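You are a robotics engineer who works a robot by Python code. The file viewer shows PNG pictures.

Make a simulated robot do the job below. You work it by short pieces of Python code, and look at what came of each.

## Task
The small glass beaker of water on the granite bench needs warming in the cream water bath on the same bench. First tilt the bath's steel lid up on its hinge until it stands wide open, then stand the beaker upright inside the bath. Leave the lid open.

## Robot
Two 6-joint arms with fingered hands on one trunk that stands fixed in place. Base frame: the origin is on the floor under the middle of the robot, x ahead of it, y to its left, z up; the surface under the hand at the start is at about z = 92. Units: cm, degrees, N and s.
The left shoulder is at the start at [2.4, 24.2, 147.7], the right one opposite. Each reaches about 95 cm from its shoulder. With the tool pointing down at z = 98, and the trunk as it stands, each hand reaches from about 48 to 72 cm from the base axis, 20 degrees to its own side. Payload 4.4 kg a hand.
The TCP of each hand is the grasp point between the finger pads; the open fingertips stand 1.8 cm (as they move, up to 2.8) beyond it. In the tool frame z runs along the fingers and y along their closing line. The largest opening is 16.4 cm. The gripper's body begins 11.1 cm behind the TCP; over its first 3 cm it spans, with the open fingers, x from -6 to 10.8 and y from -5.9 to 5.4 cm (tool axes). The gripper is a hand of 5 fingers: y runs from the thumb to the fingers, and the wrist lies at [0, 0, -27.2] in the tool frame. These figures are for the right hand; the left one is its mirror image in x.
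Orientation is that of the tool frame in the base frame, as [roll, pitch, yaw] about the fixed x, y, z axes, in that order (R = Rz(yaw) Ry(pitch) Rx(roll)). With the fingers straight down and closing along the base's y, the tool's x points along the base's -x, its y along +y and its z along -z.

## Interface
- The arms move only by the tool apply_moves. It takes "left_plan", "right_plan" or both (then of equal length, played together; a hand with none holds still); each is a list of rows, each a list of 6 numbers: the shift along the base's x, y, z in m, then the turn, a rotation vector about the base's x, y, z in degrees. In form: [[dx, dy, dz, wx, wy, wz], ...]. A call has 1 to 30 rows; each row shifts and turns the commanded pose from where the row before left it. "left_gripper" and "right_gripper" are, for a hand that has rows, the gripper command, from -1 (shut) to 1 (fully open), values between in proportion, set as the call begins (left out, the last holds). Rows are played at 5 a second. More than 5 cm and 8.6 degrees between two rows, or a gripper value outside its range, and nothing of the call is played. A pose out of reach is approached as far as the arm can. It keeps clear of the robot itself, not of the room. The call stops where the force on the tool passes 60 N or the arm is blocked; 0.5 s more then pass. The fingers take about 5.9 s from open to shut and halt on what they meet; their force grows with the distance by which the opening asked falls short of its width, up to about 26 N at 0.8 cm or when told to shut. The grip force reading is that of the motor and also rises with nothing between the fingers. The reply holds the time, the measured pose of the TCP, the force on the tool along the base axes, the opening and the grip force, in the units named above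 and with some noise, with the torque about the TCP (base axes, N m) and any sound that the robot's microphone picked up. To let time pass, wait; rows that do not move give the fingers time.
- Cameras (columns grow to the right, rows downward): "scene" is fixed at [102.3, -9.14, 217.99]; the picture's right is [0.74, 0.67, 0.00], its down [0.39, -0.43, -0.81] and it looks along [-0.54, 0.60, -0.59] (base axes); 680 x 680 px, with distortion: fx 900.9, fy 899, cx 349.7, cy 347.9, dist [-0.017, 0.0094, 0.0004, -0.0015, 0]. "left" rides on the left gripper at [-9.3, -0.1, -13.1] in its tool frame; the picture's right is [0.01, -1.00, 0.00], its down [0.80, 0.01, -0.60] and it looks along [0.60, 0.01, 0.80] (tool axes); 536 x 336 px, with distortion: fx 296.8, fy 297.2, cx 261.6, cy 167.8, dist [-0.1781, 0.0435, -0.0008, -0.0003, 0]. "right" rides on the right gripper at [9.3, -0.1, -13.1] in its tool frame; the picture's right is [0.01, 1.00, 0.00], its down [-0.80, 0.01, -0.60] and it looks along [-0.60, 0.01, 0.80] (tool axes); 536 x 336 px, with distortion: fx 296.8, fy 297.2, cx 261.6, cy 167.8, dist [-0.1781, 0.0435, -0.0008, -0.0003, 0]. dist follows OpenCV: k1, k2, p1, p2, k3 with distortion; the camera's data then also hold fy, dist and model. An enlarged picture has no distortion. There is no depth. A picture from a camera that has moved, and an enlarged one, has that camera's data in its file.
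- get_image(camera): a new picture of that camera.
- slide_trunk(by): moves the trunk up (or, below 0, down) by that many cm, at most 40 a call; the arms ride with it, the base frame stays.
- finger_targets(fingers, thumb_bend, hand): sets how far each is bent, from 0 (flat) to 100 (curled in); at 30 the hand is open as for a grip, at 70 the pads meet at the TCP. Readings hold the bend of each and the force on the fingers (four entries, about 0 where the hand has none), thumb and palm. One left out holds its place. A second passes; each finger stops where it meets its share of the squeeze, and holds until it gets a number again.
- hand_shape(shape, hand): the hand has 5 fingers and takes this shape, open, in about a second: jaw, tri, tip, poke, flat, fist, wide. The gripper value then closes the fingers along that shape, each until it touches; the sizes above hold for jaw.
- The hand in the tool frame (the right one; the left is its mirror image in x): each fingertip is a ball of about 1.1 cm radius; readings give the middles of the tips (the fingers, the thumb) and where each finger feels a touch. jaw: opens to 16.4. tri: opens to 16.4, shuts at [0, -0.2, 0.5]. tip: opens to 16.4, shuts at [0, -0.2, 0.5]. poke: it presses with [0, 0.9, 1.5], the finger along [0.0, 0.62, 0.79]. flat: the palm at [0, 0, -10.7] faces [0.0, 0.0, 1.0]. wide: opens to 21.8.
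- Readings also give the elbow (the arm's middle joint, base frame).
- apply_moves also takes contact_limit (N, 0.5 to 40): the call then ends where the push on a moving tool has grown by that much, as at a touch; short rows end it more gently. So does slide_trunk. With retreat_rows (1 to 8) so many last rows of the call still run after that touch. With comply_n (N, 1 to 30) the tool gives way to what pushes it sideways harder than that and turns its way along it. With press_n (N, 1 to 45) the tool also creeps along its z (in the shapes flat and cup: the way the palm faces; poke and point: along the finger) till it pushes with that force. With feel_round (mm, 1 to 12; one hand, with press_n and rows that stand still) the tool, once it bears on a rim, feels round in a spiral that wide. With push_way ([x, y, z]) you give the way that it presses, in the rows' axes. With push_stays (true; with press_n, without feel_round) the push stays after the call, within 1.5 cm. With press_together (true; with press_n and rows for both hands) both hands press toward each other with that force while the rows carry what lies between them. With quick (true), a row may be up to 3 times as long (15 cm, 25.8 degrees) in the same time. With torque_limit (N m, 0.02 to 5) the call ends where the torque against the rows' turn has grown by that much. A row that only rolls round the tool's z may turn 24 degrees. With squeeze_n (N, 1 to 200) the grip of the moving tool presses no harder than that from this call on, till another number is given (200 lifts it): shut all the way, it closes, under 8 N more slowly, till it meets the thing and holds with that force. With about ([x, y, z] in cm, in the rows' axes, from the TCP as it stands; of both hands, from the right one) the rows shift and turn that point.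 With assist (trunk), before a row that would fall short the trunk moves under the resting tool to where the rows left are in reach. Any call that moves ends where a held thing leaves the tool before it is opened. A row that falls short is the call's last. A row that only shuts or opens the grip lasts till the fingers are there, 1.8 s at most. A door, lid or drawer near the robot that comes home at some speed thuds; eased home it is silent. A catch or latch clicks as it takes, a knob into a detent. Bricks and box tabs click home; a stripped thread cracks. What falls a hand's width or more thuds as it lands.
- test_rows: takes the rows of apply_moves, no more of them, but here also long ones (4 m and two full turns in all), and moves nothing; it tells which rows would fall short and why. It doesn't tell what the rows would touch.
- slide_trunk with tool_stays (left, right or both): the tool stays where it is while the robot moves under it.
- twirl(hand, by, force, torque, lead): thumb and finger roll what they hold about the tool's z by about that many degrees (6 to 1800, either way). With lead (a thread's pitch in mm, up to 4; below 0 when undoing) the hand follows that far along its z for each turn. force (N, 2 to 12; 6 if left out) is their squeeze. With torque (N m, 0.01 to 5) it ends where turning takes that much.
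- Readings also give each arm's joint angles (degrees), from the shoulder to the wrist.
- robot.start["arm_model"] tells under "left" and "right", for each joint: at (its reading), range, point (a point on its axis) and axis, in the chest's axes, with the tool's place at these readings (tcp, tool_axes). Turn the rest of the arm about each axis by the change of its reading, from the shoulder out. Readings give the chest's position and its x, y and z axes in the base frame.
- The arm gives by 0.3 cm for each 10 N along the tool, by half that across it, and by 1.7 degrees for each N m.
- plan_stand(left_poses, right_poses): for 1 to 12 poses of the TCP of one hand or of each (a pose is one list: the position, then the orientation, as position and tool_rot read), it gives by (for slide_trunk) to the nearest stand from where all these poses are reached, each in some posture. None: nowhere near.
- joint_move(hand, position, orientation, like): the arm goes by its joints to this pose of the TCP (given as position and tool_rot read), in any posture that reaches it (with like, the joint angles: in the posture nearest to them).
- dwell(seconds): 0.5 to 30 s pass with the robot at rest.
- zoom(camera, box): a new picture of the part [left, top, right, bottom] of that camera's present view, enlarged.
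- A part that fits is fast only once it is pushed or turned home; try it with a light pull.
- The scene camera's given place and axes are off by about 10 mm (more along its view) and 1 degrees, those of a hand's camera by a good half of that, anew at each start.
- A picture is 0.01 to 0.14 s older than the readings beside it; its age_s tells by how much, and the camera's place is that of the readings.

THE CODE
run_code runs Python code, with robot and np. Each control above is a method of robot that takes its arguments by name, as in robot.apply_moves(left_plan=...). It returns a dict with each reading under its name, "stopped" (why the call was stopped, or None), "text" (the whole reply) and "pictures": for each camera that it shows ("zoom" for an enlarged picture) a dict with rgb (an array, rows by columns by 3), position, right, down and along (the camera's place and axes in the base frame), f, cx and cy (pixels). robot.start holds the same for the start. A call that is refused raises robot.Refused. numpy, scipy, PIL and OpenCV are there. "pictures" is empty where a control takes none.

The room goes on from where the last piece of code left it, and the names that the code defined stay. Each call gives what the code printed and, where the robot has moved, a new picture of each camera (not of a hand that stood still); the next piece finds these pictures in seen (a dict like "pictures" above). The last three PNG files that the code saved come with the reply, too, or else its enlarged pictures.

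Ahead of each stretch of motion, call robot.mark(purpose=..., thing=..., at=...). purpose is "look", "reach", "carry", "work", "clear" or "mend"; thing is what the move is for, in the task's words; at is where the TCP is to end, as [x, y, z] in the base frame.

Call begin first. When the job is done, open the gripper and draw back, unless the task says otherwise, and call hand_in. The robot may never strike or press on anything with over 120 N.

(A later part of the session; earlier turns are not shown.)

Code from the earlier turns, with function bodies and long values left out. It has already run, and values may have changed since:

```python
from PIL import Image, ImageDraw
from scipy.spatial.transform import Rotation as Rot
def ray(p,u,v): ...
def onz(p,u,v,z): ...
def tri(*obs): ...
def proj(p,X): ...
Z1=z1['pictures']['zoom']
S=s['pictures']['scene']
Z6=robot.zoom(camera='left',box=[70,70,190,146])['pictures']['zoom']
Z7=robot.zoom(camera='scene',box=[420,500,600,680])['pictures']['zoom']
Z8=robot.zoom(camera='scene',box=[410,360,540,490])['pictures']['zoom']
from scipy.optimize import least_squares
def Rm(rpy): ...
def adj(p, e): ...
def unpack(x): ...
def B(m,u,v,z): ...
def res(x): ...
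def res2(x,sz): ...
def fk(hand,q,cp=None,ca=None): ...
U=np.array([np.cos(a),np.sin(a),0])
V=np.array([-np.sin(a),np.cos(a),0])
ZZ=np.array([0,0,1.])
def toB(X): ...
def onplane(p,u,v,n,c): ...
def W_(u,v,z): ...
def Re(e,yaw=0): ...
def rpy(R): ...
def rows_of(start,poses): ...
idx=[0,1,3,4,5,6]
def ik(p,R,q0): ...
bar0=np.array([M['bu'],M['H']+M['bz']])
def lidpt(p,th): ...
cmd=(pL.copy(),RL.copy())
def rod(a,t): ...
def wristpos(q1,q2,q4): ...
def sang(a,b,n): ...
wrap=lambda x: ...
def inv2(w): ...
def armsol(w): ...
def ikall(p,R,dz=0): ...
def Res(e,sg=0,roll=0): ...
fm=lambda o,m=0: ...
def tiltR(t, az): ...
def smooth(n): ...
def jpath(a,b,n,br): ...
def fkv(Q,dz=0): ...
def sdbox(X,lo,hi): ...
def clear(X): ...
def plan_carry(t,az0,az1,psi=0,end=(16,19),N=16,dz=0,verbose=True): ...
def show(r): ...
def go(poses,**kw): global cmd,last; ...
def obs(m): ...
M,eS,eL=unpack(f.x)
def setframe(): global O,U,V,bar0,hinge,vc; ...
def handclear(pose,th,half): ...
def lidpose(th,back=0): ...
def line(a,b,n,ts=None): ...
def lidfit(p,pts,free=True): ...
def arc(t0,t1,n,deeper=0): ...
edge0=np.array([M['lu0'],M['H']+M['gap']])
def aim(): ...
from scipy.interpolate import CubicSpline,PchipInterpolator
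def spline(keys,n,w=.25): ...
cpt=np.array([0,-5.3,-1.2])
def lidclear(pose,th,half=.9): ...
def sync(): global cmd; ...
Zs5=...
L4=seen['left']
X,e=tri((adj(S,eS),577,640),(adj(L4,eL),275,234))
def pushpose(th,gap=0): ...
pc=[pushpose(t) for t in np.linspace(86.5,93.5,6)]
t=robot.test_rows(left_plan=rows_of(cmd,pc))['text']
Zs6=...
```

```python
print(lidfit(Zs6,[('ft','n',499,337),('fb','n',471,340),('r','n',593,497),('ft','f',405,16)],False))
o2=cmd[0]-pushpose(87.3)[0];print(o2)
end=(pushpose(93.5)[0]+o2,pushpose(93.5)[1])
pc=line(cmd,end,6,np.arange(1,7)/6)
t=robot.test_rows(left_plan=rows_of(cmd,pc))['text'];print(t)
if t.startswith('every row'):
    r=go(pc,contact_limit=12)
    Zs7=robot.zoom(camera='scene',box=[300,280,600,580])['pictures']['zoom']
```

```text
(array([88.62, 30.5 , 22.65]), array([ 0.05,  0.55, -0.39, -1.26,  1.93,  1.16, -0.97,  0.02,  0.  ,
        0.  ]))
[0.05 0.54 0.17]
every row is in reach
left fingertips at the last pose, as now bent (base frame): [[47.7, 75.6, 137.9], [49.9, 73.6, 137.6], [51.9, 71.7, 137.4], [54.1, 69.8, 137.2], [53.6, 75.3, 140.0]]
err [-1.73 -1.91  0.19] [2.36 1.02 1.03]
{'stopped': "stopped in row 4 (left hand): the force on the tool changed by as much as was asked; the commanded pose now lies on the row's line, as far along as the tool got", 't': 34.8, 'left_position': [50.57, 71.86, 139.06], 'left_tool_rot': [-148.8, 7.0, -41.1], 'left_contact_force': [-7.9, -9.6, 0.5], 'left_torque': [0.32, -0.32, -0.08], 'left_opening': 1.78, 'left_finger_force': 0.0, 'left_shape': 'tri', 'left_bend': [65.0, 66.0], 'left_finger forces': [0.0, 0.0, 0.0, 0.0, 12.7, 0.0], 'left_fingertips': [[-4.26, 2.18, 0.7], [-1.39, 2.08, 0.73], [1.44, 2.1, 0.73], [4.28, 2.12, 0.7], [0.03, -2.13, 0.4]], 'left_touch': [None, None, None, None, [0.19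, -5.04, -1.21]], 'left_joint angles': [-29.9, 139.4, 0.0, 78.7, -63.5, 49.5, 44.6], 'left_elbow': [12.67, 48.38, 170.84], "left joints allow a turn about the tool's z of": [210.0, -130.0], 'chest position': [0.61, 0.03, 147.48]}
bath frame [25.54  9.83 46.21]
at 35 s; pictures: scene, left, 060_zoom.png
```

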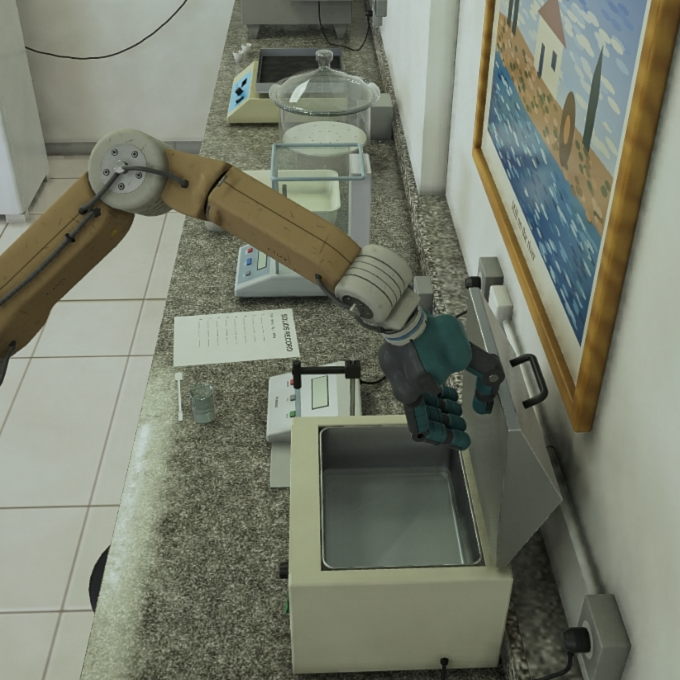

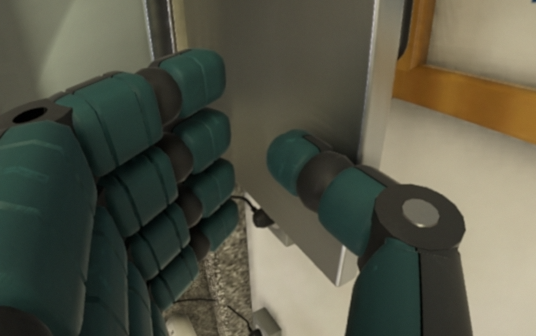

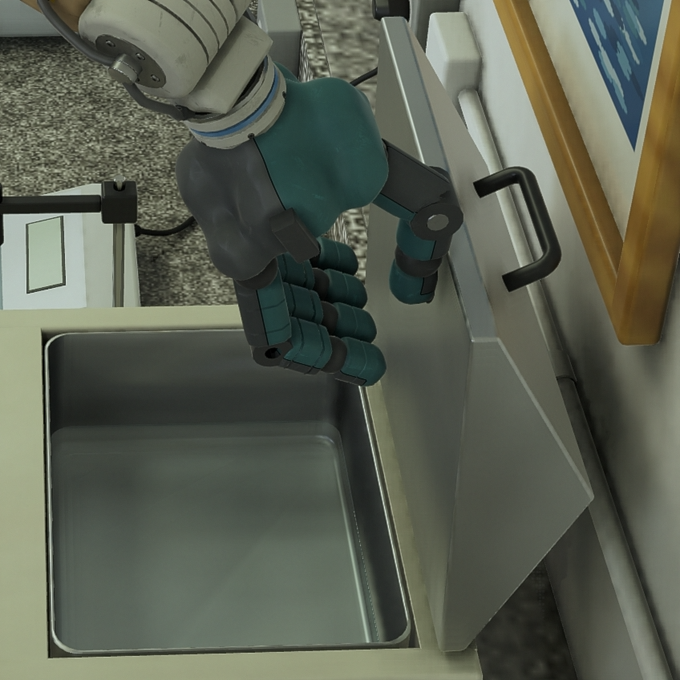

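```python
Zi=robot.zoom(camera='scene',box=[310,410,490,590])['pictures']['zoom']
im=Zi['rgb'].astype(float);Image.fromarray(np.clip((im-35)*2.6,0,255).astype(np.uint8)).save('inside.png')
FLOOR=9.3;THO=88.6
SPH=np.array([[0,0,0,3],[4.3,3.5,.7,1.6],[-4.3,3.5,.7,1.6],[0,-3.8,.5,1.6],[0,-7,-5,1.9],[4.3,6.5,-5,1.6],[-4.3,6.5,-5,1.6],[3,0,-13,5.5],[-3,0,-13,5.5],[-9.3,0,-13.1,2.3],[0,0,-20,4.5],[0,0,-27.2,6]])
sols={}
for t in (15,20,25,30,35):
    sols[t]=plan_carry(t,10,115,end=(15,17),verbose=t in(25,30))
```

```text
t 15 10 115 cost 320.5 viol 2.6 clr -1.2 -0.1 az [ 52.01  69.33 111.04] end [14.73 21.56 14.32]
t 20 10 115 cost 105.8 viol 0.8 clr -0.3 2.0 az [ 10.75  15.59 110.81] end [14.54 17.73 14.34]
t 25 10 115 cost 56.0 viol 0.1 clr 1.8 2.5 az [ 11.11  51.46 114.2 ] end [14.53 19.95 14.36]
[[-20.  64.   5.  11. -55.  73.  57. -84.  62.  45.]
 [-19.  62.   7.  16. -58.  77.  60. -78.  63.  50.]
 [-19.  60.   8.  21. -59.  79.  62. -74.  64.  55.]
 [-18.  59.   9.  25. -60.  81.  64. -71.  64.  60.]
 [-17.  57.   9.  28. -61.  83.  66. -69.  65.  63.]
 [-17.  55.   9.  30. -61.  84.  67. -67.  65.  67.]
 [-17.  54.   9.  34. -61.  84.  68. -66.  65.  70.]
 [-17.  54.   9.  41. -61.  84.  66. -62.  67.  73.]
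 [-17.  53.  11.  51. -61.  85.  63. -56.  70.  78.]
 [-16.  53.  13.  66. -61.  85.  56. -48.  75.  84.]
 [-13.  54.  16.  82. -58.  85.  47. -42.  83.  93.]
 [  1.  42.  29.  86. -38.  98.  40. -45.  99. 112.]
 [  7.  34.  31.  95. -16.  96.  42. -57. 103. 133.]
 [ 11.  27.  26. 104.   0.  86.  44. -72. 100. 150.]
 [ 14.  20.  20. 111.  10.  76.  44. -83.  96. 160.]
 [ 15.  20.  14. 114.  12.  71.  40. -87.  92. 160.]]
t 30 10 115 cost 69.3 viol 0.6 clr 1.0 2.2 az [ 10.89  45.98 112.79] end [14.47 16.95 14.34]
[[-20.  64.   5.  11. -50.  72.  55. -91.  68.  47.]
 [-19.  62.   7.  17. -51.  75.  56. -86.  71.  52.]
 [-18.  59.   8.  24. -53.  78.  59. -80.  73.  60.]
 [-18.  55.  10.  32. -57.  83.  66. -72.  72.  69.]
 [-18.  50.  10.  39. -61.  87.  72. -64.  70.  79.]
 [-18.  47.  10.  43. -61.  88.  76. -62.  69.  85.]
 [-18.  46.  10.  43. -61.  90.  78. -62.  68.  87.]
 [-17.  45.  10.  41. -61.  91.  79. -62.  67.  87.]
 [-17.  43.  11.  46. -61.  92.  79. -58.  67.  90.]
 [-14.  40.  12.  63. -57.  91.  74. -51.  73. 101.]
 [  2.  27.  30.  68. -25. 102.  63. -51. 100. 122.]
 [  7.  23.  31.  84.  -1.  90.  55. -66. 109. 142.]
 [ 11.  19.  28.  95.  13.  81.  47. -78. 109. 151.]
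 [ 13.  18.  24. 102.  18.  76.  41. -85. 106. 154.]
 [ 14.  17.  19. 108.  19.  72.  37. -87. 100. 156.]
 [ 14.  17.  14. 113.  17.  68.  34. -88.  95. 156.]]
t 35 10 115 cost 69.4 viol 0.9 clr 1.6 2.0 az [ 10.38  51.07 109.5 ] end [13.62 16.25 14.39]
at 35 s; pictures: inside.png
```

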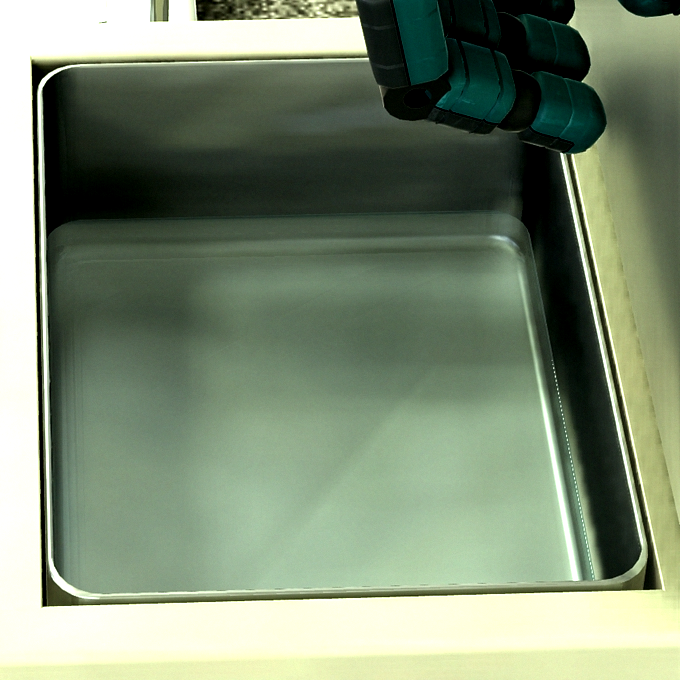

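```python
q=adj(Zi,eS)
for n,(u,v) in dict(far=(200,62),near=(300,592),l=(45,350),r=(600,350)).items(): print(n,toB(onplane(q,u,v,ZZ,M['H'])))
for n,(u,v) in dict(water=(250,217),mid=(250,240),floor=(250,257)).items(): print(n,toB(onplane(q,u,v,V,34.5)),toB(onplane(q,u,v,V,33.5)))
for n,(u,v) in dict(water=(567,440),floor=(547,440)).items(): print(n,toB(onplane(q,u,v,U,28.7)),toB(onplane(q,u,v,U,27.7)))
from scipy.interpolate import BSpline
def plan2(t,az0,az1,psi=0,end=(15,18),K=11,N=50,verbose=True,hg=5.0,cl=3.2):
    g=np.array([-np.sin(np.radians(t))*np.cos(np.radians(psi)),-np.sin(np.radians(t))*np.sin(np.radians(psi)),-np.cos(np.radians(t))])
    bk=toB([M['bx'],M['by'],M['z0']])
    way=np.array([[bk[0],bk[1],hg],[-18,57,10],[-13,45,19],[-6,35,29],[5,27,32],[end[0]-1,end[1]+2,26],[end[0],end[1],FLOOR+hg]])
    k=np.linspace(0,len(way)-1,K);P0=np.stack([np.interp(k,range(len(way)),way[:,i]) for i in range(3)],1)
    Q0=[];q=np.array([-55,74,0,64,-95,61,46-psi])
    for p,az in zip(P0,np.linspace(az0,az1,K)):
        o=ikall(W_(*p),tiltR(t,az)@rod([0,0,1],-psi))
        if 'dn+' in o: q=o['dn+'][0]
        Q0.append(q[idx])
    Q0=np.unwrap(np.array(Q0),period=360,axis=0)
    Bm=BSpline.design_matrix(np.linspace(0,1,N),np.r_[[0]*3,np.linspace(0,1,K-2),[1]*3],3).toarray()
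    lo=np.array([-60,0,24,-158,14,-164]);hi=np.array([160,100,135,158,109,164])
    def parts(x):
        Q=Bm@x.reshape(K,6);p,R,el=fkv(Q);pb=toB(p);up=R@g
        X=toB(p[:,None]+np.einsum('nij,kj->nki',R,SPH[:,:3]));c=clear(X).min(-1)-SPH[:,3]
        cb=clear(pb-[0,0,hg-2.2]).min(-1)-3.3
        return Q,pb,up,c,cb,R
    def r(x):
        Q,pb,up,c,cb,R=parts(x);dh=np.linalg.norm(pb[:,:2]-pb[0,:2],axis=1)
        return np.r_[(up[:,:2]*60).ravel(),8*(pb[0]-way[0]),3*np.maximum(hg+np.minimum(dh*1.0,3.5)-pb[:,2],0),[.5,.5,3]*(pb[-1]-way[-1]),(pb[-5:-1,:2]-pb[-1,:2]).ravel(),
          np.maximum(lo-Q,0).ravel(),np.maximum(Q-hi,0).ravel(),2*np.maximum(cl-c,0).ravel(),2*np.maximum(cl+.3-cb,0),.1*np.diff(Q,axis=0).ravel(),.6*np.diff(Q,2,axis=0).ravel(),.45*np.diff(pb,axis=0).ravel(),2*np.diff(pb,2,axis=0).ravel()]
    f=least_squares(r,Q0.ravel(),max_nfev=120);Q,pb,up,c,cb,R=parts(f.x)
    az=np.unwrap(np.degrees(np.arctan2(-R[:,1,2],-R[:,0,2])),period=360)
    print('t',t,az0,az1,psi,'cost',round(f.cost,1),'viol',round(max((lo-Q).max(),(Q-hi).max()),1),'clr',round(c.min(),1),round(cb.min(),1),'az',az[[0,N//2,-1]],'end',pb[-1])
    if verbose: print(np.c_[pb,az,Q,c.min(1),cb].round(0)[::3])
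    return Q,pb,az
sols={}
for t,a0,a1,psi in ((25,20,115,0),(30,20,115,0),(35,20,115,0),(30,20,115,180),(15,30,-100,0),(25,30,-100,0)):
    sols[t,a1,psi]=plan2(t,a0,a1,psi,verbose=(t,psi) in ((30,0),(15,0)))
```

```text
far [12.69 34.62 21.8 ]
near [14.93  2.79 21.8 ]
l [ 5.1  16.27 21.8 ]
r [28.72 15.41 21.8 ]
water [15.25 34.5  11.86] [15.17 33.5  12.81]
mid [15.29 34.5  10.32] [15.2  33.5  11.28]
floor [15.32 34.5   9.17] [15.23 33.5  10.14]
water [28.7  19.69 11.64] [27.7  15.28 16.45]
floor [28.7  23.89  7.1 ] [27.7 19.3 12.1]
t 25 20 115 0 cost 328.3 viol 2.2 clr -0.4 2.0 az [ 16.8   63.04 112.93] end [15.22 19.73 14.45]
t 30 20 115 0 cost 213.4 viol 1.3 clr -0.4 2.6 az [ 16.61  47.76 112.6 ] end [15.01 18.65 14.44]
[[-20.  64.   5.  17. -47.  71.  50. -90.  71.  48.   3.  11.]
 [-20.  62.   7.  23. -51.  74.  54. -83.  73.  54.   4.  11.]
 [-20.  60.   9.  29. -54.  78.  57. -77.  74.  59.   4.  10.]
 [-19.  59.  10.  33. -56.  80.  59. -72.  74.  64.   4.  10.]
 [-19.  57.  10.  36. -58.  82.  62. -69.  74.  68.   4.  10.]
 [-19.  55.  10.  38. -59.  83.  64. -67.  73.  70.   4.  10.]
 [-20.  54.  10.  42. -60.  83.  66. -65.  72.  74.   4.  10.]
 [-20.  52.   9.  47. -60.  82.  67. -64.  72.  80.   4.  11.]
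 [-20.  50.   8.  49. -60.  82.  70. -64.  71.  85.   3.  11.]
 [-19.  46.   9.  45. -61.  87.  77. -63.  68.  86.   3.  11.]
 [-16.  44.  12.  39. -61.  94.  79. -60.  69.  85.   2.   9.]
 [ -9.  44.  20.  42. -55. 100.  66. -54.  85.  84.   0.   5.]
 [ -2.  42.  30.  63. -41. 101.  46. -50. 103.  94.   4.   3.]
 [  4.  37.  32.  88. -20.  97.  38. -55. 110. 120.   6.   4.]
 [ 10.  28.  29. 106.   1.  88.  39. -67. 105. 149.   5.   4.]
 [ 15.  21.  24. 113.  14.  78.  37. -80. 101. 159.   4.   7.]
 [ 15.  19.  17. 112.  20.  70.  30. -90.  98. 153.   3.   7.]]
t 35 20 115 0 cost 133.4 viol 1.7 clr 0.8 3.3 az [ 24.37  41.11 108.72] end [13.77 16.6  14.56]
t 30 20 115 180 cost 245.5 viol 2.2 clr -0.2 -0.1 az [ -1.13  55.64 111.79] end [15.53 16.48 14.4 ]
t 15 30 -100 0 cost 382.8 viol 2.5 clr 1.0 1.7 az [ 69.41  73.06 -89.18] end [16.23 14.04 14.74]
[[ -20.   64.    5.   69.  -43.   67.   26.  -63.   75.   67.    5.   11.]
 [ -20.   65.    6.   69.  -43.   68.   26.  -62.   76.   67.    5.   11.]
 [ -20.   65.    7.   69.  -44.   69.   25.  -61.   76.   66.    5.   10.]
 [ -20.   65.    7.   69.  -44.   69.   25.  -61.   77.   66.    5.   10.]
 [ -20.   65.    8.   69.  -45.   70.   25.  -60.   77.   65.    5.   10.]
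 [ -19.   66.    9.   70.  -46.   70.   24.  -59.   78.   65.    6.   10.]
 [ -19.   66.   10.   72.  -46.   71.   24.  -58.   79.   66.    6.   10.]
 [ -19.   65.   10.   73.  -47.   72.   25.  -57.   79.   69.    6.   10.]
 [ -18.   65.   11.   73.  -50.   73.   30.  -55.   78.   73.    6.    9.]
 [ -17.   63.   10.   73.  -56.   75.   39.  -50.   72.   73.    4.    8.]
 [ -15.   57.    9.   62.  -62.   81.   57.  -51.   63.   79.    3.    6.]
 [ -14.   42.    7.   39.  -61.   90.   85.  -67.   54.   97.    2.    9.]
 [ -14.   24.    9.   21.  -51.   99.  113.  -86.   55.  113.    2.   11.]
 [ -11.   15.   18.  -13.  -28.  102.  124.  -91.   75.  105.    2.    7.]
 [  -3.   11.   29.  -43.   -3.   95.  118.  -91.  100.   74.    5.    2.]
 [   9.   12.   31.  -68.   11.   83.   99. -108.  109.   35.    6.    4.]
 [  17.   15.   20.  -80.   11.   68.   82. -128.   99.    0.    2.    8.]]
t 25 30 -100 0 cost 60.9 viol 1.2 clr 2.4 3.2 az [ 31.85  -2.24 -53.75] end [16.65 19.32 14.4 ]
at 35 s; pictures: none, as the robot has not moved
```

```python
Q,pb_,az=sols[25,-100,0];print(np.c_[pb_,az,Q].round(0)[::2])
for t,a0,a1,psi in ((20,30,-80,0),(22,30,-100,0),(28,30,-100,0),(30,30,-90,0),(35,30,-100,0),(40,20,110,0),(45,20,110,0)):
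    sols[t,a1,psi]=plan2(t,a0,a1,psi,verbose=t in (40,))
```

```text
[[ -20.   64.    5.   32.  -43.   70.   39.  -81.   74.   49.]
 [ -20.   63.    7.   38.  -46.   72.   41.  -76.   75.   55.]
 [ -20.   62.    8.   43.  -50.   74.   45.  -71.   76.   61.]
 [ -20.   60.    9.   48.  -53.   76.   48.  -67.   75.   67.]
 [ -19.   58.    9.   53.  -56.   78.   53.  -62.   74.   73.]
 [ -19.   54.    9.   56.  -58.   80.   59.  -59.   71.   78.]
 [ -18.   51.    8.   54.  -60.   83.   67.  -59.   68.   84.]
 [ -17.   46.    8.   45.  -61.   87.   77.  -62.   64.   89.]
 [ -17.   41.    8.   35.  -61.   92.   88.  -69.   60.   93.]
 [ -17.   36.    8.   25.  -59.   96.   98.  -76.   58.   98.]
 [ -17.   32.    9.   17.  -56.   98.  106.  -82.   60.  102.]
 [ -16.   28.   11.   10.  -51.  100.  112.  -86.   64.  106.]
 [ -15.   25.   13.    2.  -44.  100.  116.  -89.   70.  107.]
 [ -13.   22.   17.   -7.  -35.  100.  119.  -90.   79.  105.]
 [ -12.   19.   21.  -17.  -26.  100.  122.  -90.   88.   99.]
 [  -9.   17.   25.  -28.  -17.  100.  124.  -89.   96.   92.]
 [  -7.   16.   28.  -39.  -10.  100.  123.  -91.  102.   82.]
 [  -3.   15.   31.  -48.   -5.   99.  120.  -93.  105.   70.]
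 [   1.   15.   32.  -56.   -1.   96.  116.  -98.  107.   57.]
 [   5.   16.   32.  -63.    1.   92.  110. -105.  109.   45.]
 [   9.   17.   31.  -67.    4.   87.  104. -113.  109.   34.]
 [  12.   18.   29.  -68.    7.   81.   96. -121.  109.   25.]
 [  15.   19.   25.  -67.   10.   74.   88. -130.  109.   19.]
 [  16.   19.   21.  -62.   13.   67.   80. -138.  108.   18.]
 [  17.   19.   17.  -56.   16.   61.   73. -145.  106.   19.]]
t 20 30 -80 0 cost 145.6 viol 2.0 clr 1.4 3.0 az [ 52.69  32.96 -43.79] end [15.69 19.2  14.44]
t 22 30 -100 0 cost 1086.5 viol 3.3 clr -4.1 -4.4 az [  12.82   12.99 -158.33] end [19.46 18.53 14.41]
t 28 30 -100 0 cost 478.1 viol 3.4 clr -1.1 -0.2 az [ 11.99  24.06 -44.76] end [15.08 26.32 14.6 ]
t 30 30 -90 0 cost 38.5 viol 0.5 clr 2.7 3.4 az [  9.68 -28.9  -79.76] end [18.07 18.83 14.38]
t 35 30 -100 0 cost 42.2 viol 0.2 clr 2.4 3.3 az [ 24.41 -29.41 -77.71] end [18.25 19.72 14.41]
t 40 20 110 0 cost 38.3 viol 0.2 clr 1.6 3.4 az [ 27.03  85.11 127.23] end [15.97 15.96 14.35]
[[ -20.   64.    5.   27.  -25.   66.   24. -105.   85.   43.    2.   11.]
 [ -20.   63.   11.   36.  -31.   72.   29.  -96.   94.   51.    5.   11.]
 [ -19.   61.   16.   43.  -37.   78.   33.  -84.   99.   58.    6.   11.]
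 [ -17.   58.   20.   49.  -43.   83.   37.  -73.  102.   65.    4.   11.]
 [ -15.   54.   24.   54.  -48.   89.   41.  -63.  105.   72.    3.   11.]
 [ -12.   50.   27.   60.  -50.   94.   43.  -54.  106.   80.    3.    8.]
 [  -9.   46.   28.   66.  -50.   97.   45.  -46.  108.   89.    5.    5.]
 [  -6.   41.   30.   74.  -47.   99.   45.  -41.  109.  100.    3.    5.]
 [  -3.   37.   31.   82.  -41.   99.   45.  -38.  109.  112.    4.    3.]
 [  -0.   33.   32.   91.  -33.   98.   45.  -38.  109.  125.    5.    4.]
 [   3.   30.   32.   99.  -23.   95.   44.  -41.  108.  137.    6.    4.]
 [   6.   27.   31.  106.  -13.   92.   43.  -47.  106.  147.    7.    3.]
 [   9.   24.   30.  112.   -4.   87.   42.  -53.  104.  155.    6.    4.]
 [  12.   21.   27.  117.    4.   82.   40.  -61.  101.  161.    4.    5.]
 [  14.   18.   23.  121.   10.   77.   37.  -67.   98.  164.    5.    7.]
 [  16.   16.   20.  124.   14.   72.   33.  -72.   95.  164.    3.    8.]
 [  16.   16.   16.  127.   16.   68.   28.  -75.   92.  162.    3.    8.]]
t 45 20 110 0 cost 416.5 viol 0.5 clr -3.3 2.5 az [24.89 64.27 78.19] end [-6.25 16.89 18.26]
at 35 s; pictures: none, as the robot has not moved
```

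```python
Qc,pbc,azc=sols[30,-90,0];print(np.c_[pbc,azc,Qc].round(0)[::3])
Rg=tiltR(30,12);pg=np.array([M['bx'],M['by'],M['z0']+5]);pre=(pg-9*Rg[:,2],Rg)
qpre=ikall(*pre)['dn+'][0];print(toB(pre[0]),qpre,ikall(pg,Rg)['dn+'][0])
SPO=SPH.copy();SPO[1:3,1]=6;SPO[3,1]=-6.3;SPO[4,1]=-8.3;SPO[5:7,1]=7.8
def jcheck(qa,qb,v=True):
    Q=np.array(qa)[idx]+np.linspace(0,1,21)[:,None]*(np.array(qb)-np.array(qa))[idx];p,R,el=fkv(Q)
    X=toB(p[:,None]+np.einsum('nij,kj->nki',R,SPO[:,:3]));c=np.minimum(clear(X).min(-1),X[...,2])-SPO[:,3]
    if v: print(np.c_[toB(p),c.min(1),toB(el)].round(0)[::2])
    return c.min()
print(jcheck(last['left_joint angles'],qpre))
for P_ in [(W_(20,10,46),Res(60,10,180)),(W_(12,10,46),Res(65,20,180)),(W_(0,10,42),Res(75,25,180)),(W_(-12,15,22),tiltR(30,-20)),(W_(-16,25,12),tiltR(30,0))]:
    o=ikall(*P_)
    if 'up+' in o: print(toB(P_[0]),o['up+'][0],jcheck(o['up+'][0],qpre,False))
```

```text
[[ -20.   64.    5.   10.  -51.   72.   56.  -91.   67.   47.]
 [ -19.   60.    8.   19.  -57.   79.   63.  -80.   69.   57.]
 [ -18.   55.    9.   25.  -60.   84.   71.  -74.   68.   68.]
 [ -18.   49.    9.   25.  -60.   88.   81.  -74.   66.   79.]
 [ -17.   42.    8.   20.  -58.   91.   92.  -79.   65.   88.]
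 [ -17.   36.   10.   11.  -54.   95.  102.  -86.   68.   95.]
 [ -16.   30.   12.   -1.  -48.   98.  112.  -91.   73.   99.]
 [ -14.   26.   16.  -12.  -38.   99.  119.  -93.   82.   99.]
 [ -12.   22.   21.  -25.  -27.  100.  123.  -94.   92.   94.]
 [  -9.   19.   26.  -38.  -17.  100.  125.  -94.  101.   84.]
 [  -5.   17.   30.  -50.   -9.  100.  124.  -96.  106.   71.]
 [  -0.   17.   32.  -60.   -4.   97.  120. -102.  109.   56.]
 [   5.   17.   32.  -69.   -1.   92.  113. -111.  109.   41.]
 [  10.   18.   30.  -76.    2.   85.  105. -121.  107.   25.]
 [  15.   18.   27.  -80.    5.   78.   97. -131.  104.   13.]
 [  18.   19.   22.  -82.    7.   70.   90. -140.  101.    6.]
 [  18.   19.   16.  -80.    8.   62.   84. -149.   97.    3.]]
[-16.1   61.78  12.79] [-62.83  86.8    0.    62.98 -72.87  65.96  49.55] [-49.44  71.77   0.    54.19 -90.95  68.6   47.31]
[[ 25.  10.  47.  -2. -18.  20.  78.]
 [ 24.  16.  42.  -2. -17.  22.  76.]
 [ 23.  21.  37.  -1. -16.  25.  73.]
 [ 21.  27.  33.   1. -16.  27.  71.]
 [ 18.  32.  28.   3. -16.  29.  68.]
 [ 14.  38.  24.  -1. -17.  32.  66.]
 [  9.  43.  21.  -3. -18.  34.  64.]
 [  4.  49.  18.  -4. -19.  37.  62.]
 [ -2.  53.  16.  -4. -22.  39.  60.]
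 [ -9.  58.  14.  -4. -24.  41.  59.]
 [-16.  62.  13.   3. -27.  43.  58.]]
-5.161554701898908
[20. 10. 46.] [-18.22 133.2    0.    91.35 -78.11  58.94  56.89] -6.038850270944749
[12. 10. 46.] [-14.26 137.54   0.   102.33 -78.36  71.12  66.36] -4.659326821386685
[-0. 10. 42.] [ -9.03 136.22   0.   118.85 -74.36  80.2   75.87] -5.011765954182335
[-12.  15.  22.] [-49.5  149.5    0.   119.08 -55.46  49.22  87.74] -4.578174458346556
[-16.  25.  12.] [-71.69 139.8    0.   111.9  -55.3   35.81  92.08] -3.9474418838824583
at 35 s; pictures: none, as the robot has not moved
```

```python
Rg=tiltR(30,14);pre=(pg-7*Rg[:,2],Rg);qpre=ikall(*pre)['dn+'][0];print(qpre)
sync();qa=ikall(*cmd)['up+'][0];print(qa,last['left_joint angles'])
bk=toB([M['bx'],M['by'],M['z0']])
def plan_free(qa,qb,mids,K=10,N=50):
    Bm=BSpline.design_matrix(np.linspace(0,1,N),np.r_[[0]*3,np.linspace(0,1,K-2),[1]*3],3).toarray()
    way=np.array([qa[idx]]+mids+[qb[idx]],float);k=np.linspace(0,len(way)-1,K);Q0=np.stack([np.interp(k,range(len(way)),way[:,i]) for i in range(6)],1)
    lo=np.array([-60,0,24,-158,14,-164]);hi=np.array([160,144,132,158,109,164]);need=np.minimum(np.linspace(0,1,N)*40-1.5,4.5)
    def parts(x):
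        Q=Bm@np.vstack([way[0],x.reshape(K-2,6),way[-1]]);p,R,el=fkv(Q)
        X=toB(p[:,None]+np.einsum('nij,kj->nki',R,SPO[:,:3]));c=np.minimum(np.minimum(clear(X).min(-1),X[...,2]),sdbox(X,[-3,0,0],[0,25,14]))-SPO[:,3]
        cb=sdbox(X,bk+[-2.3,-2.3,0],bk+[2.3,2.3,7])-SPO[:,3]
        return Q,toB(p),c,cb[:,1:],R
    def r(x):
        Q,pb,c,cb,R=parts(x)
        return np.r_[np.maximum(lo-Q,0).ravel(),np.maximum(Q-hi,0).ravel(),2*np.maximum(need[:,None]-c,0).ravel(),2*np.maximum(2.5-cb,0).ravel(),.1*np.diff(Q,axis=0).ravel(),.6*np.diff(Q,2,axis=0).ravel(),.45*np.diff(pb,axis=0).ravel(),2*np.diff(pb,2,axis=0).ravel(),8*np.diff(R,axis=0).ravel()]
    f=least_squares(r,Q0[1:-1].ravel(),max_nfev=100);Q,pb,c,cb,R=parts(f.x);print(f.cost);print(np.c_[pb,Q,c.min(1),cb.min(1)].round(0)[::2]);return Q
Qf=plan_free(qa,qpre,[[-5,130,110,-85,85,70],[-5,108,125,-92,98,85],[-38,99,119,-93,82,99],[-58,91,92,-79,65,88]])
```

```text
[-57.6   82.21   0.    59.54 -78.02  68.92  50.02]
[-32.77 141.42   0.    76.89 -59.98  48.31  42.92] [-29.9, 139.4, 0.0, 78.7, -63.5, 49.5, 44.6]
27.01054368060951
[[ 26.  10.  46. -33. 141.  77. -60.  48.  43.  -2.  69.]
 [ 22.  11.  44. -31. 140.  79. -60.  56.  44.   1.  65.]
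 [ 18.  13.  43. -31. 139.  81. -60.  63.  46.   3.  62.]
 [ 15.  15.  41. -31. 138.  82. -59.  68.  47.   5.  59.]
 [ 13.  17.  40. -31. 136.  83. -59.  73.  48.   8.  56.]
 [ 10.  19.  38. -32. 134.  83. -59.  77.  49.  10.  54.]
 [  8.  21.  37. -34. 132.  84. -59.  81.  49.  11.  51.]
 [  5.  23.  36. -35. 130.  84. -59.  85.  50.  10.  49.]
 [  2.  25.  35. -37. 128.  84. -59.  88.  51.   9.  46.]
 [ -0.  28.  33. -39. 125.  84. -59.  91.  51.   8.  44.]
 [ -3.  30.  32. -42. 123.  84. -59.  94.  52.   6.  40.]
 [ -5.  32.  31. -44. 120.  84. -60.  96.  52.   5.  36.]
 [ -8.  34.  30. -47. 117.  84. -60.  98.  52.   4.  33.]
 [-11.  37.  29. -50. 114.  83. -61.  99.  52.   5.  29.]
 [-13.  39.  27. -52. 110.  83. -62.  99.  51.   5.  25.]
 [-16.  41.  26. -55. 107.  82. -63. 100.  51.   5.  22.]
 [-18.  44.  25. -57. 103.  80. -65.  99.  50.   4.  18.]
 [-20.  46.  23. -58.  99.  78. -67.  98.  50.   5.  15.]
 [-22.  49.  22. -60.  96.  76. -68.  97.  49.   4.  13.]
 [-22.  51.  20. -60.  93.  73. -70.  94.  48.   4.  10.]
 [-22.  54.  19. -60.  90.  70. -72.  91.  48.   4.   8.]
 [-22.  56.  17. -60.  88.  67. -73.  87.  48.   4.   6.]
 [-21.  58.  15. -60.  86.  64. -74.  82.  48.   5.   5.]
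 [-20.  60.  13. -59.  84.  62. -76.  77.  49.   5.   4.]
 [-18.  62.  12. -58.  83.  60. -77.  72.  50.   4.   3.]]
at 35 s; pictures: none, as the robot has not moved
```

```python
def qposes(Q,i0,i1,n,ts=None):
    p,R,_=fkv(Q);d=np.r_[0,np.cumsum(np.sqrt(np.sum(np.diff(p,axis=0)**2,1)+np.sum((.25*np.diff(Q,axis=0))**2,1)))]
    ts=smooth(n) if ts is None else ts
    Qi=CubicSpline(d,Q)(d[i0]+(d[i1]-d[i0])*ts);p,R,_=fkv(Qi);return [(a,Rot.from_matrix(b).as_matrix()) for a,b in zip(p,R)]
def full(q): o=np.zeros(7);o[idx]=q;return o
for i0,i1 in((18,36),(18,38),(20,36)): print(i0,i1,jcheck(full(Qf[i0]),full(Qf[i1]),False))
pd_=qposes(Qf,0,18,16,smooth(16)[1:])
t=robot.test_rows(left_plan=rows_of(cmd,pd_))['text'];print(t)
if t.startswith('every row'):
    robot.mark(purpose='reach',thing='small glass beaker of water',at=pg.tolist())
    r=go(pd_,left_gripper=0.22);print(Qf[18])
```

```text
18 36 1.224878710084401
18 38 0.15956744362583297
20 36 1.6061516428166729
every row is in reach
left fingertips at the last pose, as now bent (base frame): [[15.3, 66.2, 128.6], [17.5, 65.0, 127.0], [19.6, 63.9, 125.5], [21.7, 62.8, 123.9], [20.1, 68.4, 125.6]]
err [ 0.25  0.46 -0.37] [-0.46 -0.08  0.72]
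{'stopped': None, 't': 38.2, 'left_position': [20.12, 66.64, 125.82], 'left_tool_rot': [164.2, 33.2, -27.4], 'left_contact_force': [0.0, -0.2, -1.1], 'left_torque': [-0.01, -0.02, -0.01], 'left_opening': 10.02, 'left_finger_force': 0.0, 'left_shape': 'tri', 'left_bend': [46.0, 45.0], 'left_finger forces': [0.1, 0.0, 0.1, 0.0, 0.1, 0.1], 'left_fingertips': [[-4.24, 6.03, 0.55], [-1.39, 6.16, 0.61], [1.42, 6.14, 0.62], [4.3, 6.1, 0.59], [0.02, -6.46, 0.35]], 'left_joint angles': [-35.4, 121.4, 0.0, 84.4, -62.4, 94.4, 52.6], 'left_elbow': [8.14, 55.25, 163.03], "left joints allow a turn about the tool's z of": [220.0, -120.0], 'chest position': [0.92, 0.45, 147.48]}
bath frame [ 0.34 27.7  32.97]
[-39.39 125.23  83.99 -59.01  91.33  51.11]
at 38 s; pictures: scene, left
```

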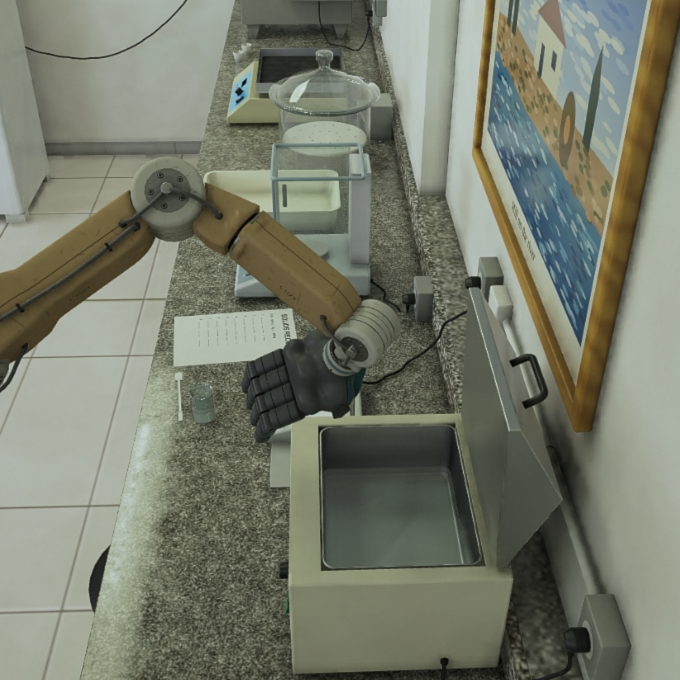

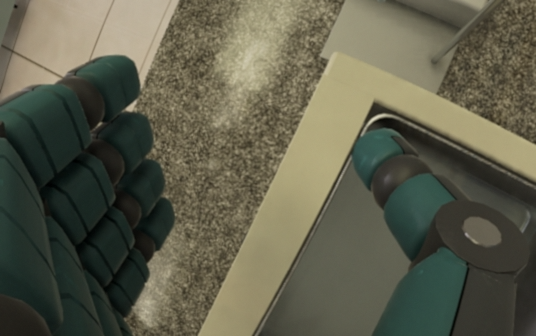

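```python
L5=seen['left'];q5=adj(L5,eL)
print('post',toB(onplane(q5,437,62,ZZ,.5)),'corner',toB(onplane(q5,331,50,ZZ,M['H'])))
print('ph top',toB(tri((adj(Z1,eS),114,112),(adj(Z6,eL),196,314))[0]))
sync();qn=np.array(last['left_joint angles'])
def jc(qa,qb):
    Q=qa+np.linspace(0,1,21)[:,None]*(qb-qa);p,R,el=fkv(Q)
    X=toB(p[:,None]+[.8,0,-.3]+np.einsum('nij,kj->nki',R,SPO[:,:3]));return (np.minimum(clear(X).min(-1),X[...,2])-SPO[:,3])
def rr(x):
    return np.r_[.1*(x-Qf[34]),3*np.maximum(4.5-jc(qn[idx],x),0).ravel(),max(0,x[1]-98),max(0,-57-x[0]),max(0,x[4]-108)]
xt=least_squares(rr,Qf[34]).x;print(xt,jc(qn[idx],xt).min(0));jcheck(qn,full(xt))
```

```text
post [12.05 49.14  0.5 ] corner [-0.21 37.64 21.8 ]
ph top [ 0.82 49.65 19.29]
[-57.12  99.04  77.52 -64.04 109.09  71.94] [ 6.23  8.19 13.8   4.09  4.37 10.54 17.1   4.45  9.32 17.06  8.36  9.75]
[[ -0.  28.  34.   8. -16.  28.  70.]
 [ -2.  30.  32.   7. -16.  29.  69.]
 [ -4.  32.  31.   6. -16.  30.  68.]
 [ -6.  34.  30.   5. -16.  31.  67.]
 [ -8.  35.  29.   5. -17.  32.  66.]
 [-10.  37.  29.   6. -17.  33.  65.]
 [-12.  39.  28.   5. -18.  34.  64.]
 [-15.  40.  28.   5. -18.  35.  63.]
 [-17.  42.  28.   5. -19.  36.  62.]
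 [-19.  43.  27.   5. -20.  37.  62.]
 [-22.  45.  27.   6. -21.  38.  61.]]
at 38 s; pictures: none, as the robot has not moved
```

```python
p,R,_=fkv(xt[None]);tgt=(p[0],Rot.from_matrix(R[0]).as_matrix())
try:
    last=robot.joint_move(hand='left',position=tgt[0].tolist(),orientation=rpy(tgt[1]).tolist(),like=full(xt).tolist());show(last);print(tgt[0],rpy(tgt[1]));sync()
except robot.Refused as e: print('refused',e)
```

```text
{'stopped': None, 't': 39.8, 'left_position': [-7.45, 63.21, 119.97], 'left_tool_rot': [155.5, 64.4, 5.7], 'left_contact_force': [0.6, 0.3, -0.5], 'left_torque': [0.01, 0.0, 0.03], 'left_opening': 10.02, 'left_finger_force': 0.1, 'left_shape': 'tri', 'left_bend': [46.0, 45.0], 'left_finger forces': [0.1, 0.2, 0.1, 0.0, 0.0, 0.0], 'left_fingertips': [[-4.24, 6.03, 0.55], [-1.39, 6.16, 0.61], [1.42, 6.14, 0.62], [4.3, 6.1, 0.59], [0.02, -6.46, 0.35]], 'left_joint angles': [-60.4, 101.3, 0.0, 78.1, -61.6, 106.2, 71.1], 'left_elbow': [-1.69, 58.84, 154.43], 'chest position': [0.64, 0.55, 147.49]}
bath frame [-21.57  44.79  27.12]
[ -7.72  62.97 120.34] [154.85  64.38   5.17]
at 40 s; pictures: scene, left
```

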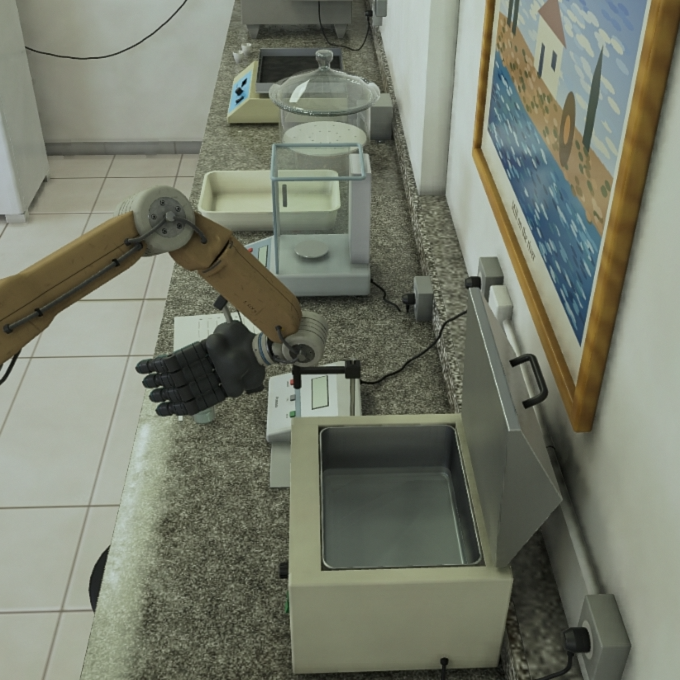

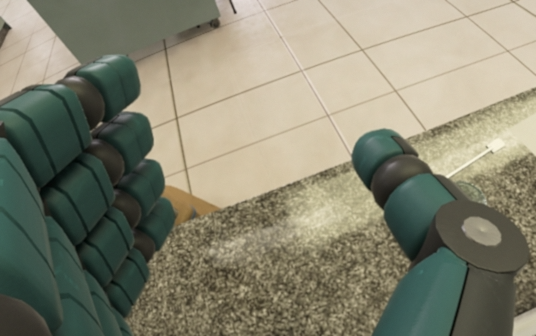

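```python
Ql=xt+np.linspace(0,1,21)[:,None]*(qpre[idx]-xt);print(jc(xt,qpre[idx]).min(1))
pe=qposes(Ql,0,20,13);pe[-1]=pre
X=np.array([toB(p+SPO[:,:3]@R.T) for p,R in pe]);print((sdbox(X,bk+[-2.6,-2.6,0],bk+[2.6,2.6,7])-SPO[:,3])[:,1:].min(1))
t=robot.test_rows(left_plan=rows_of(cmd,pe+[(pg,Rg)]+qposes(Qc,0,49,16)))['text'];print(t)
if t.startswith('every row') and jc(xt,qpre[idx]).min()>3:
    r=go(pe)
    Zk=robot.zoom(camera='left',box=[150,20,380,200])['pictures']['zoom']
    Zk2=robot.zoom(camera='scene',box=[150,290,300,440])['pictures']['zoom']
```

```text
[5.95 5.2  4.48 3.8  3.17 2.61 2.13 1.75 1.49 1.35 1.31 1.29 1.29 1.31
 1.34 1.44 1.67 2.01 2.46 3.   3.62]
[20.03 18.52 16.23 13.91 11.67  9.53  7.56  5.93  4.84  4.07  3.6   3.49
  3.52]
left hand would fall short: row 21, 22 (row 21: the arm can't take that pose from this posture; short by 3.9 cm and 7.0 degrees; another posture of the arm reaches the last pose; with assist the robot looks for a place from which the rows are in reach)
left fingertips at the last pose, as now bent (base frame): [[32.0, 75.6, 109.3], [32.4, 73.1, 107.8], [32.8, 70.7, 106.4], [33.2, 68.3, 105.0], [45.0, 74.0, 107.3]]
at 40 s; pictures: scene
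```

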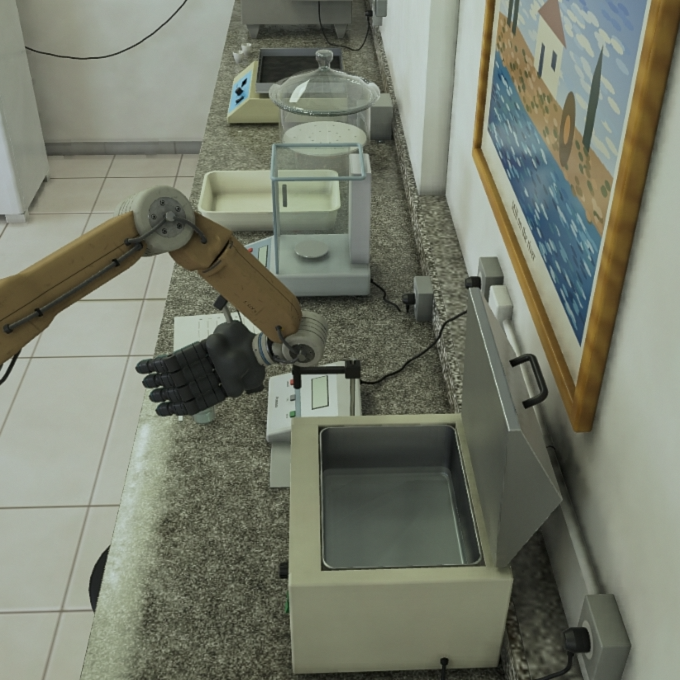

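```python
def rr(x):
    tt=np.linspace(0,1,25)[:,None];Q=xt+tt*(qpre[idx]-xt)+4*tt*(1-tt)*x;p,R,el=fkv(Q)
    X=toB(p[:,None]+np.einsum('nij,kj->nki',R,SPO[:,:3]));c=np.minimum(clear(X).min(-1),X[...,2])-SPO[:,3];cb=(sdbox(X,bk+[-2.6,-2.6,0],bk+[2.6,2.6,7])-SPO[:,3])[:,1:]
    rr.out=(Q,c.min(),cb.min())
    return np.r_[.2*x,np.maximum(4-c,0).ravel(),np.maximum(3.2-cb,0).ravel(),np.maximum(-59-Q[:,0],0),np.maximum(Q[:,1]-99,0)]
x=least_squares(rr,np.zeros(6)).x;rr(x);Ql=rr.out[0];print(x,rr.out[1:])
pe=qposes(Ql,0,24,13);pe[-1]=pre
def plan3(Qinit,t,p0,R0_,end,hg=5.0,K=12,N=50,cl=3.2,m2=(99,91)):
    g=R0_.T@ZZ;q0=ikall(p0,R0_)['dn+'][0][idx]
    Bm=BSpline.design_matrix(np.linspace(0,1,N),np.r_[[0]*3,np.linspace(0,1,K-2),[1]*3],3).toarray();Q0=np.linalg.lstsq(Bm,Qinit,rcond=None)[0]
    lo=np.array([-59,0,24,-157,14,-164]);hi=np.array([160,100,135,158,109,164])
    def parts(x):
        Q=Bm@np.vstack([q0,x.reshape(K-1,6)]);p,R,el=fkv(Q);pb=toB(p);up=R@g
        X=toB(p[:,None]+np.einsum('nij,kj->nki',R,SPH[:,:3]));c=np.minimum(clear(X).min(-1),sdbox(X,[-2.5,0,0],[0,22,13]))-SPH[:,3]
        cb=clear(pb-[0,0,hg-2.2]).min(-1)-3.3
        return Q,pb,up,c,cb,R
    def r(x):
        Q,pb,up,c,cb,R=parts(x);dh=np.linalg.norm(pb[:,:2]-pb[0,:2],axis=1)
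        return np.r_[(up[:,:2]*60).ravel(),3*np.maximum(pb[0,2]+np.minimum(dh*1.3,3.5)-pb[:,2],0),[.5,.5,3]*(pb[-1]-end),(pb[-4:-1,:2]-pb[-1,:2]).ravel(),
          np.maximum(Q[:,1]-np.interp(Q[:,2],[70,110],m2),0),np.maximum(lo-Q,0).ravel(),np.maximum(Q-hi,0).ravel(),2*np.maximum(cl-c,0).ravel(),2*np.maximum(cl+.3-cb,0),.1*np.diff(Q,axis=0).ravel(),.6*np.diff(Q,2,axis=0).ravel(),.45*np.diff(pb,axis=0).ravel(),2*np.diff(pb,2,axis=0).ravel()]
    f=least_squares(r,Q0[1:].ravel(),max_nfev=120);Q,pb,up,c,cb,R=parts(f.x)
    az=np.unwrap(np.degrees(np.arctan2(-R[:,1,2],-R[:,0,2])),period=360)
    print('cost',round(f.cost,1),'clr',round(c.min(),1),round(cb.min(),1),'tilt',np.degrees(np.linalg.norm(up[:,:2],axis=1).max()));print(np.c_[pb,az,Q,c.min(1),cb].round(0)[1::3])
    return Q
Qc2=plan3(Qc,30,pg,Rg,[18,19,FLOOR+5])
print(robot.test_rows(left_plan=rows_of(cmd,pe[2::3]+[(pg,Rg)]+qposes(Qc2,0,49,25,np.arange(1,26)/25)))['text'])
print(robot.test_rows(left_plan=rows_of(cmd,pe))['text'])
```

```text
[-1.66 -1.49  0.18 -0.33  1.07 -0.05] (np.float64(3.922955399114084), np.float64(3.0659159596696424))
cost 46.1 clr 2.5 3.0 tilt 0.35151066488596605
[[ -20.   63.    6.   17.  -51.   74.   54.  -87.   71.   51.    4.   10.]
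 [ -19.   59.    9.   25.  -57.   80.   62.  -77.   71.   61.    4.   10.]
 [ -18.   53.    9.   27.  -60.   85.   72.  -73.   69.   72.    3.    9.]
 [ -17.   46.    8.   23.  -59.   89.   85.  -77.   66.   82.    4.   10.]
 [ -17.   40.    9.   14.  -55.   91.   96.  -86.   68.   91.    3.   13.]
 [ -16.   34.   10.    1.  -48.   91.  107.  -95.   74.   96.    3.   12.]
 [ -15.   28.   13.  -14.  -40.   91.  118. -102.   84.   95.    4.   11.]
 [ -14.   24.   17.  -30.  -31.   91.  126. -106.   95.   90.    4.   10.]
 [ -11.   20.   22.  -48.  -21.   91.  132. -108.  104.   80.    3.    7.]
 [  -8.   16.   26.  -65.  -12.   91.  135. -108.  109.   66.    4.    4.]
 [  -4.   12.   30.  -81.   -4.   92.  135. -110.  110.   50.    6.    3.]
 [   0.   11.   32.  -90.    1.   91.  130. -113.  109.   36.    7.    4.]
 [   6.   11.   31.  -92.    2.   87.  120. -119.  107.   24.    5.    3.]
 [  11.   14.   29.  -91.    3.   82.  109. -126.  104.   14.    3.    5.]
 [  16.   16.   25.  -90.    5.   75.   99. -134.  101.    6.    4.    8.]
 [  18.   18.   20.  -88.    6.   68.   90. -142.   97.    1.    3.    8.]
 [  19.   18.   14.  -85.    7.   60.   83. -151.   93.   -1.    3.    7.]]
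every row is in reach
left fingertips at the last pose, as now bent (base frame): [[33.1, 76.3, 109.3], [33.3, 73.8, 107.8], [33.5, 71.4, 106.4], [33.7, 68.9, 105.0], [46.0, 73.4, 107.3]]
every row is in reach
left fingertips at the last pose, as now bent (base frame): [[-19.3, 71.9, 105.9], [-16.9, 72.5, 104.5], [-14.5, 73.0, 103.1], [-12.1, 73.6, 101.6], [-18.6, 85.0, 104.0]]
at 40 s; pictures: scene
```

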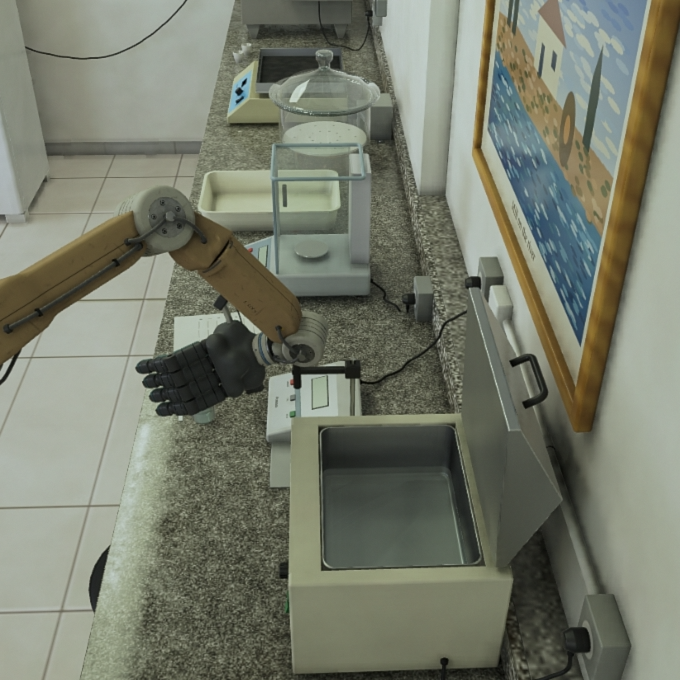

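```python
r=go(pe)
Zk=robot.zoom(camera='left',box=[150,20,380,200])['pictures']['zoom']
Zk2=robot.zoom(camera='scene',box=[150,290,300,440])['pictures']['zoom']
```

```text
err [-0.21 -0.31  0.24] [-0.41  0.21 -0.1 ]
{'stopped': None, 't': 43.5, 'left_position': [-16.83, 78.68, 104.15], 'left_tool_rot': [179.6, 30.3, 13.7], 'left_contact_force': [0.8, -0.3, 0.2], 'left_torque': [-0.02, 0.02, -0.03], 'left_opening': 10.02, 'left_finger_force': 0.1, 'left_shape': 'tri', 'left_bend': [46.0, 45.0], 'left_finger forces': [0.1, 0.0, 0.0, 0.1, 0.1, 0.1], 'left_fingertips': [[-4.24, 6.03, 0.55], [-1.39, 6.16, 0.61], [1.42, 6.14, 0.62], [4.3, 6.1, 0.59], [0.02, -6.46, 0.35]], 'left_joint angles': [-62.0, 84.1, 0.0, 62.1, -74.4, 66.3, 49.9], 'left_elbow': [-10.76, 57.38, 149.35], "left joints allow a turn about the tool's z of": [220.0, -120.0], 'chest position': [0.42, 0.54, 147.51]}
bath frame [-17.24  62.36  11.3 ]
at 43 s; pictures: scene, left, 074_zoom.png, 075_zoom.png
```

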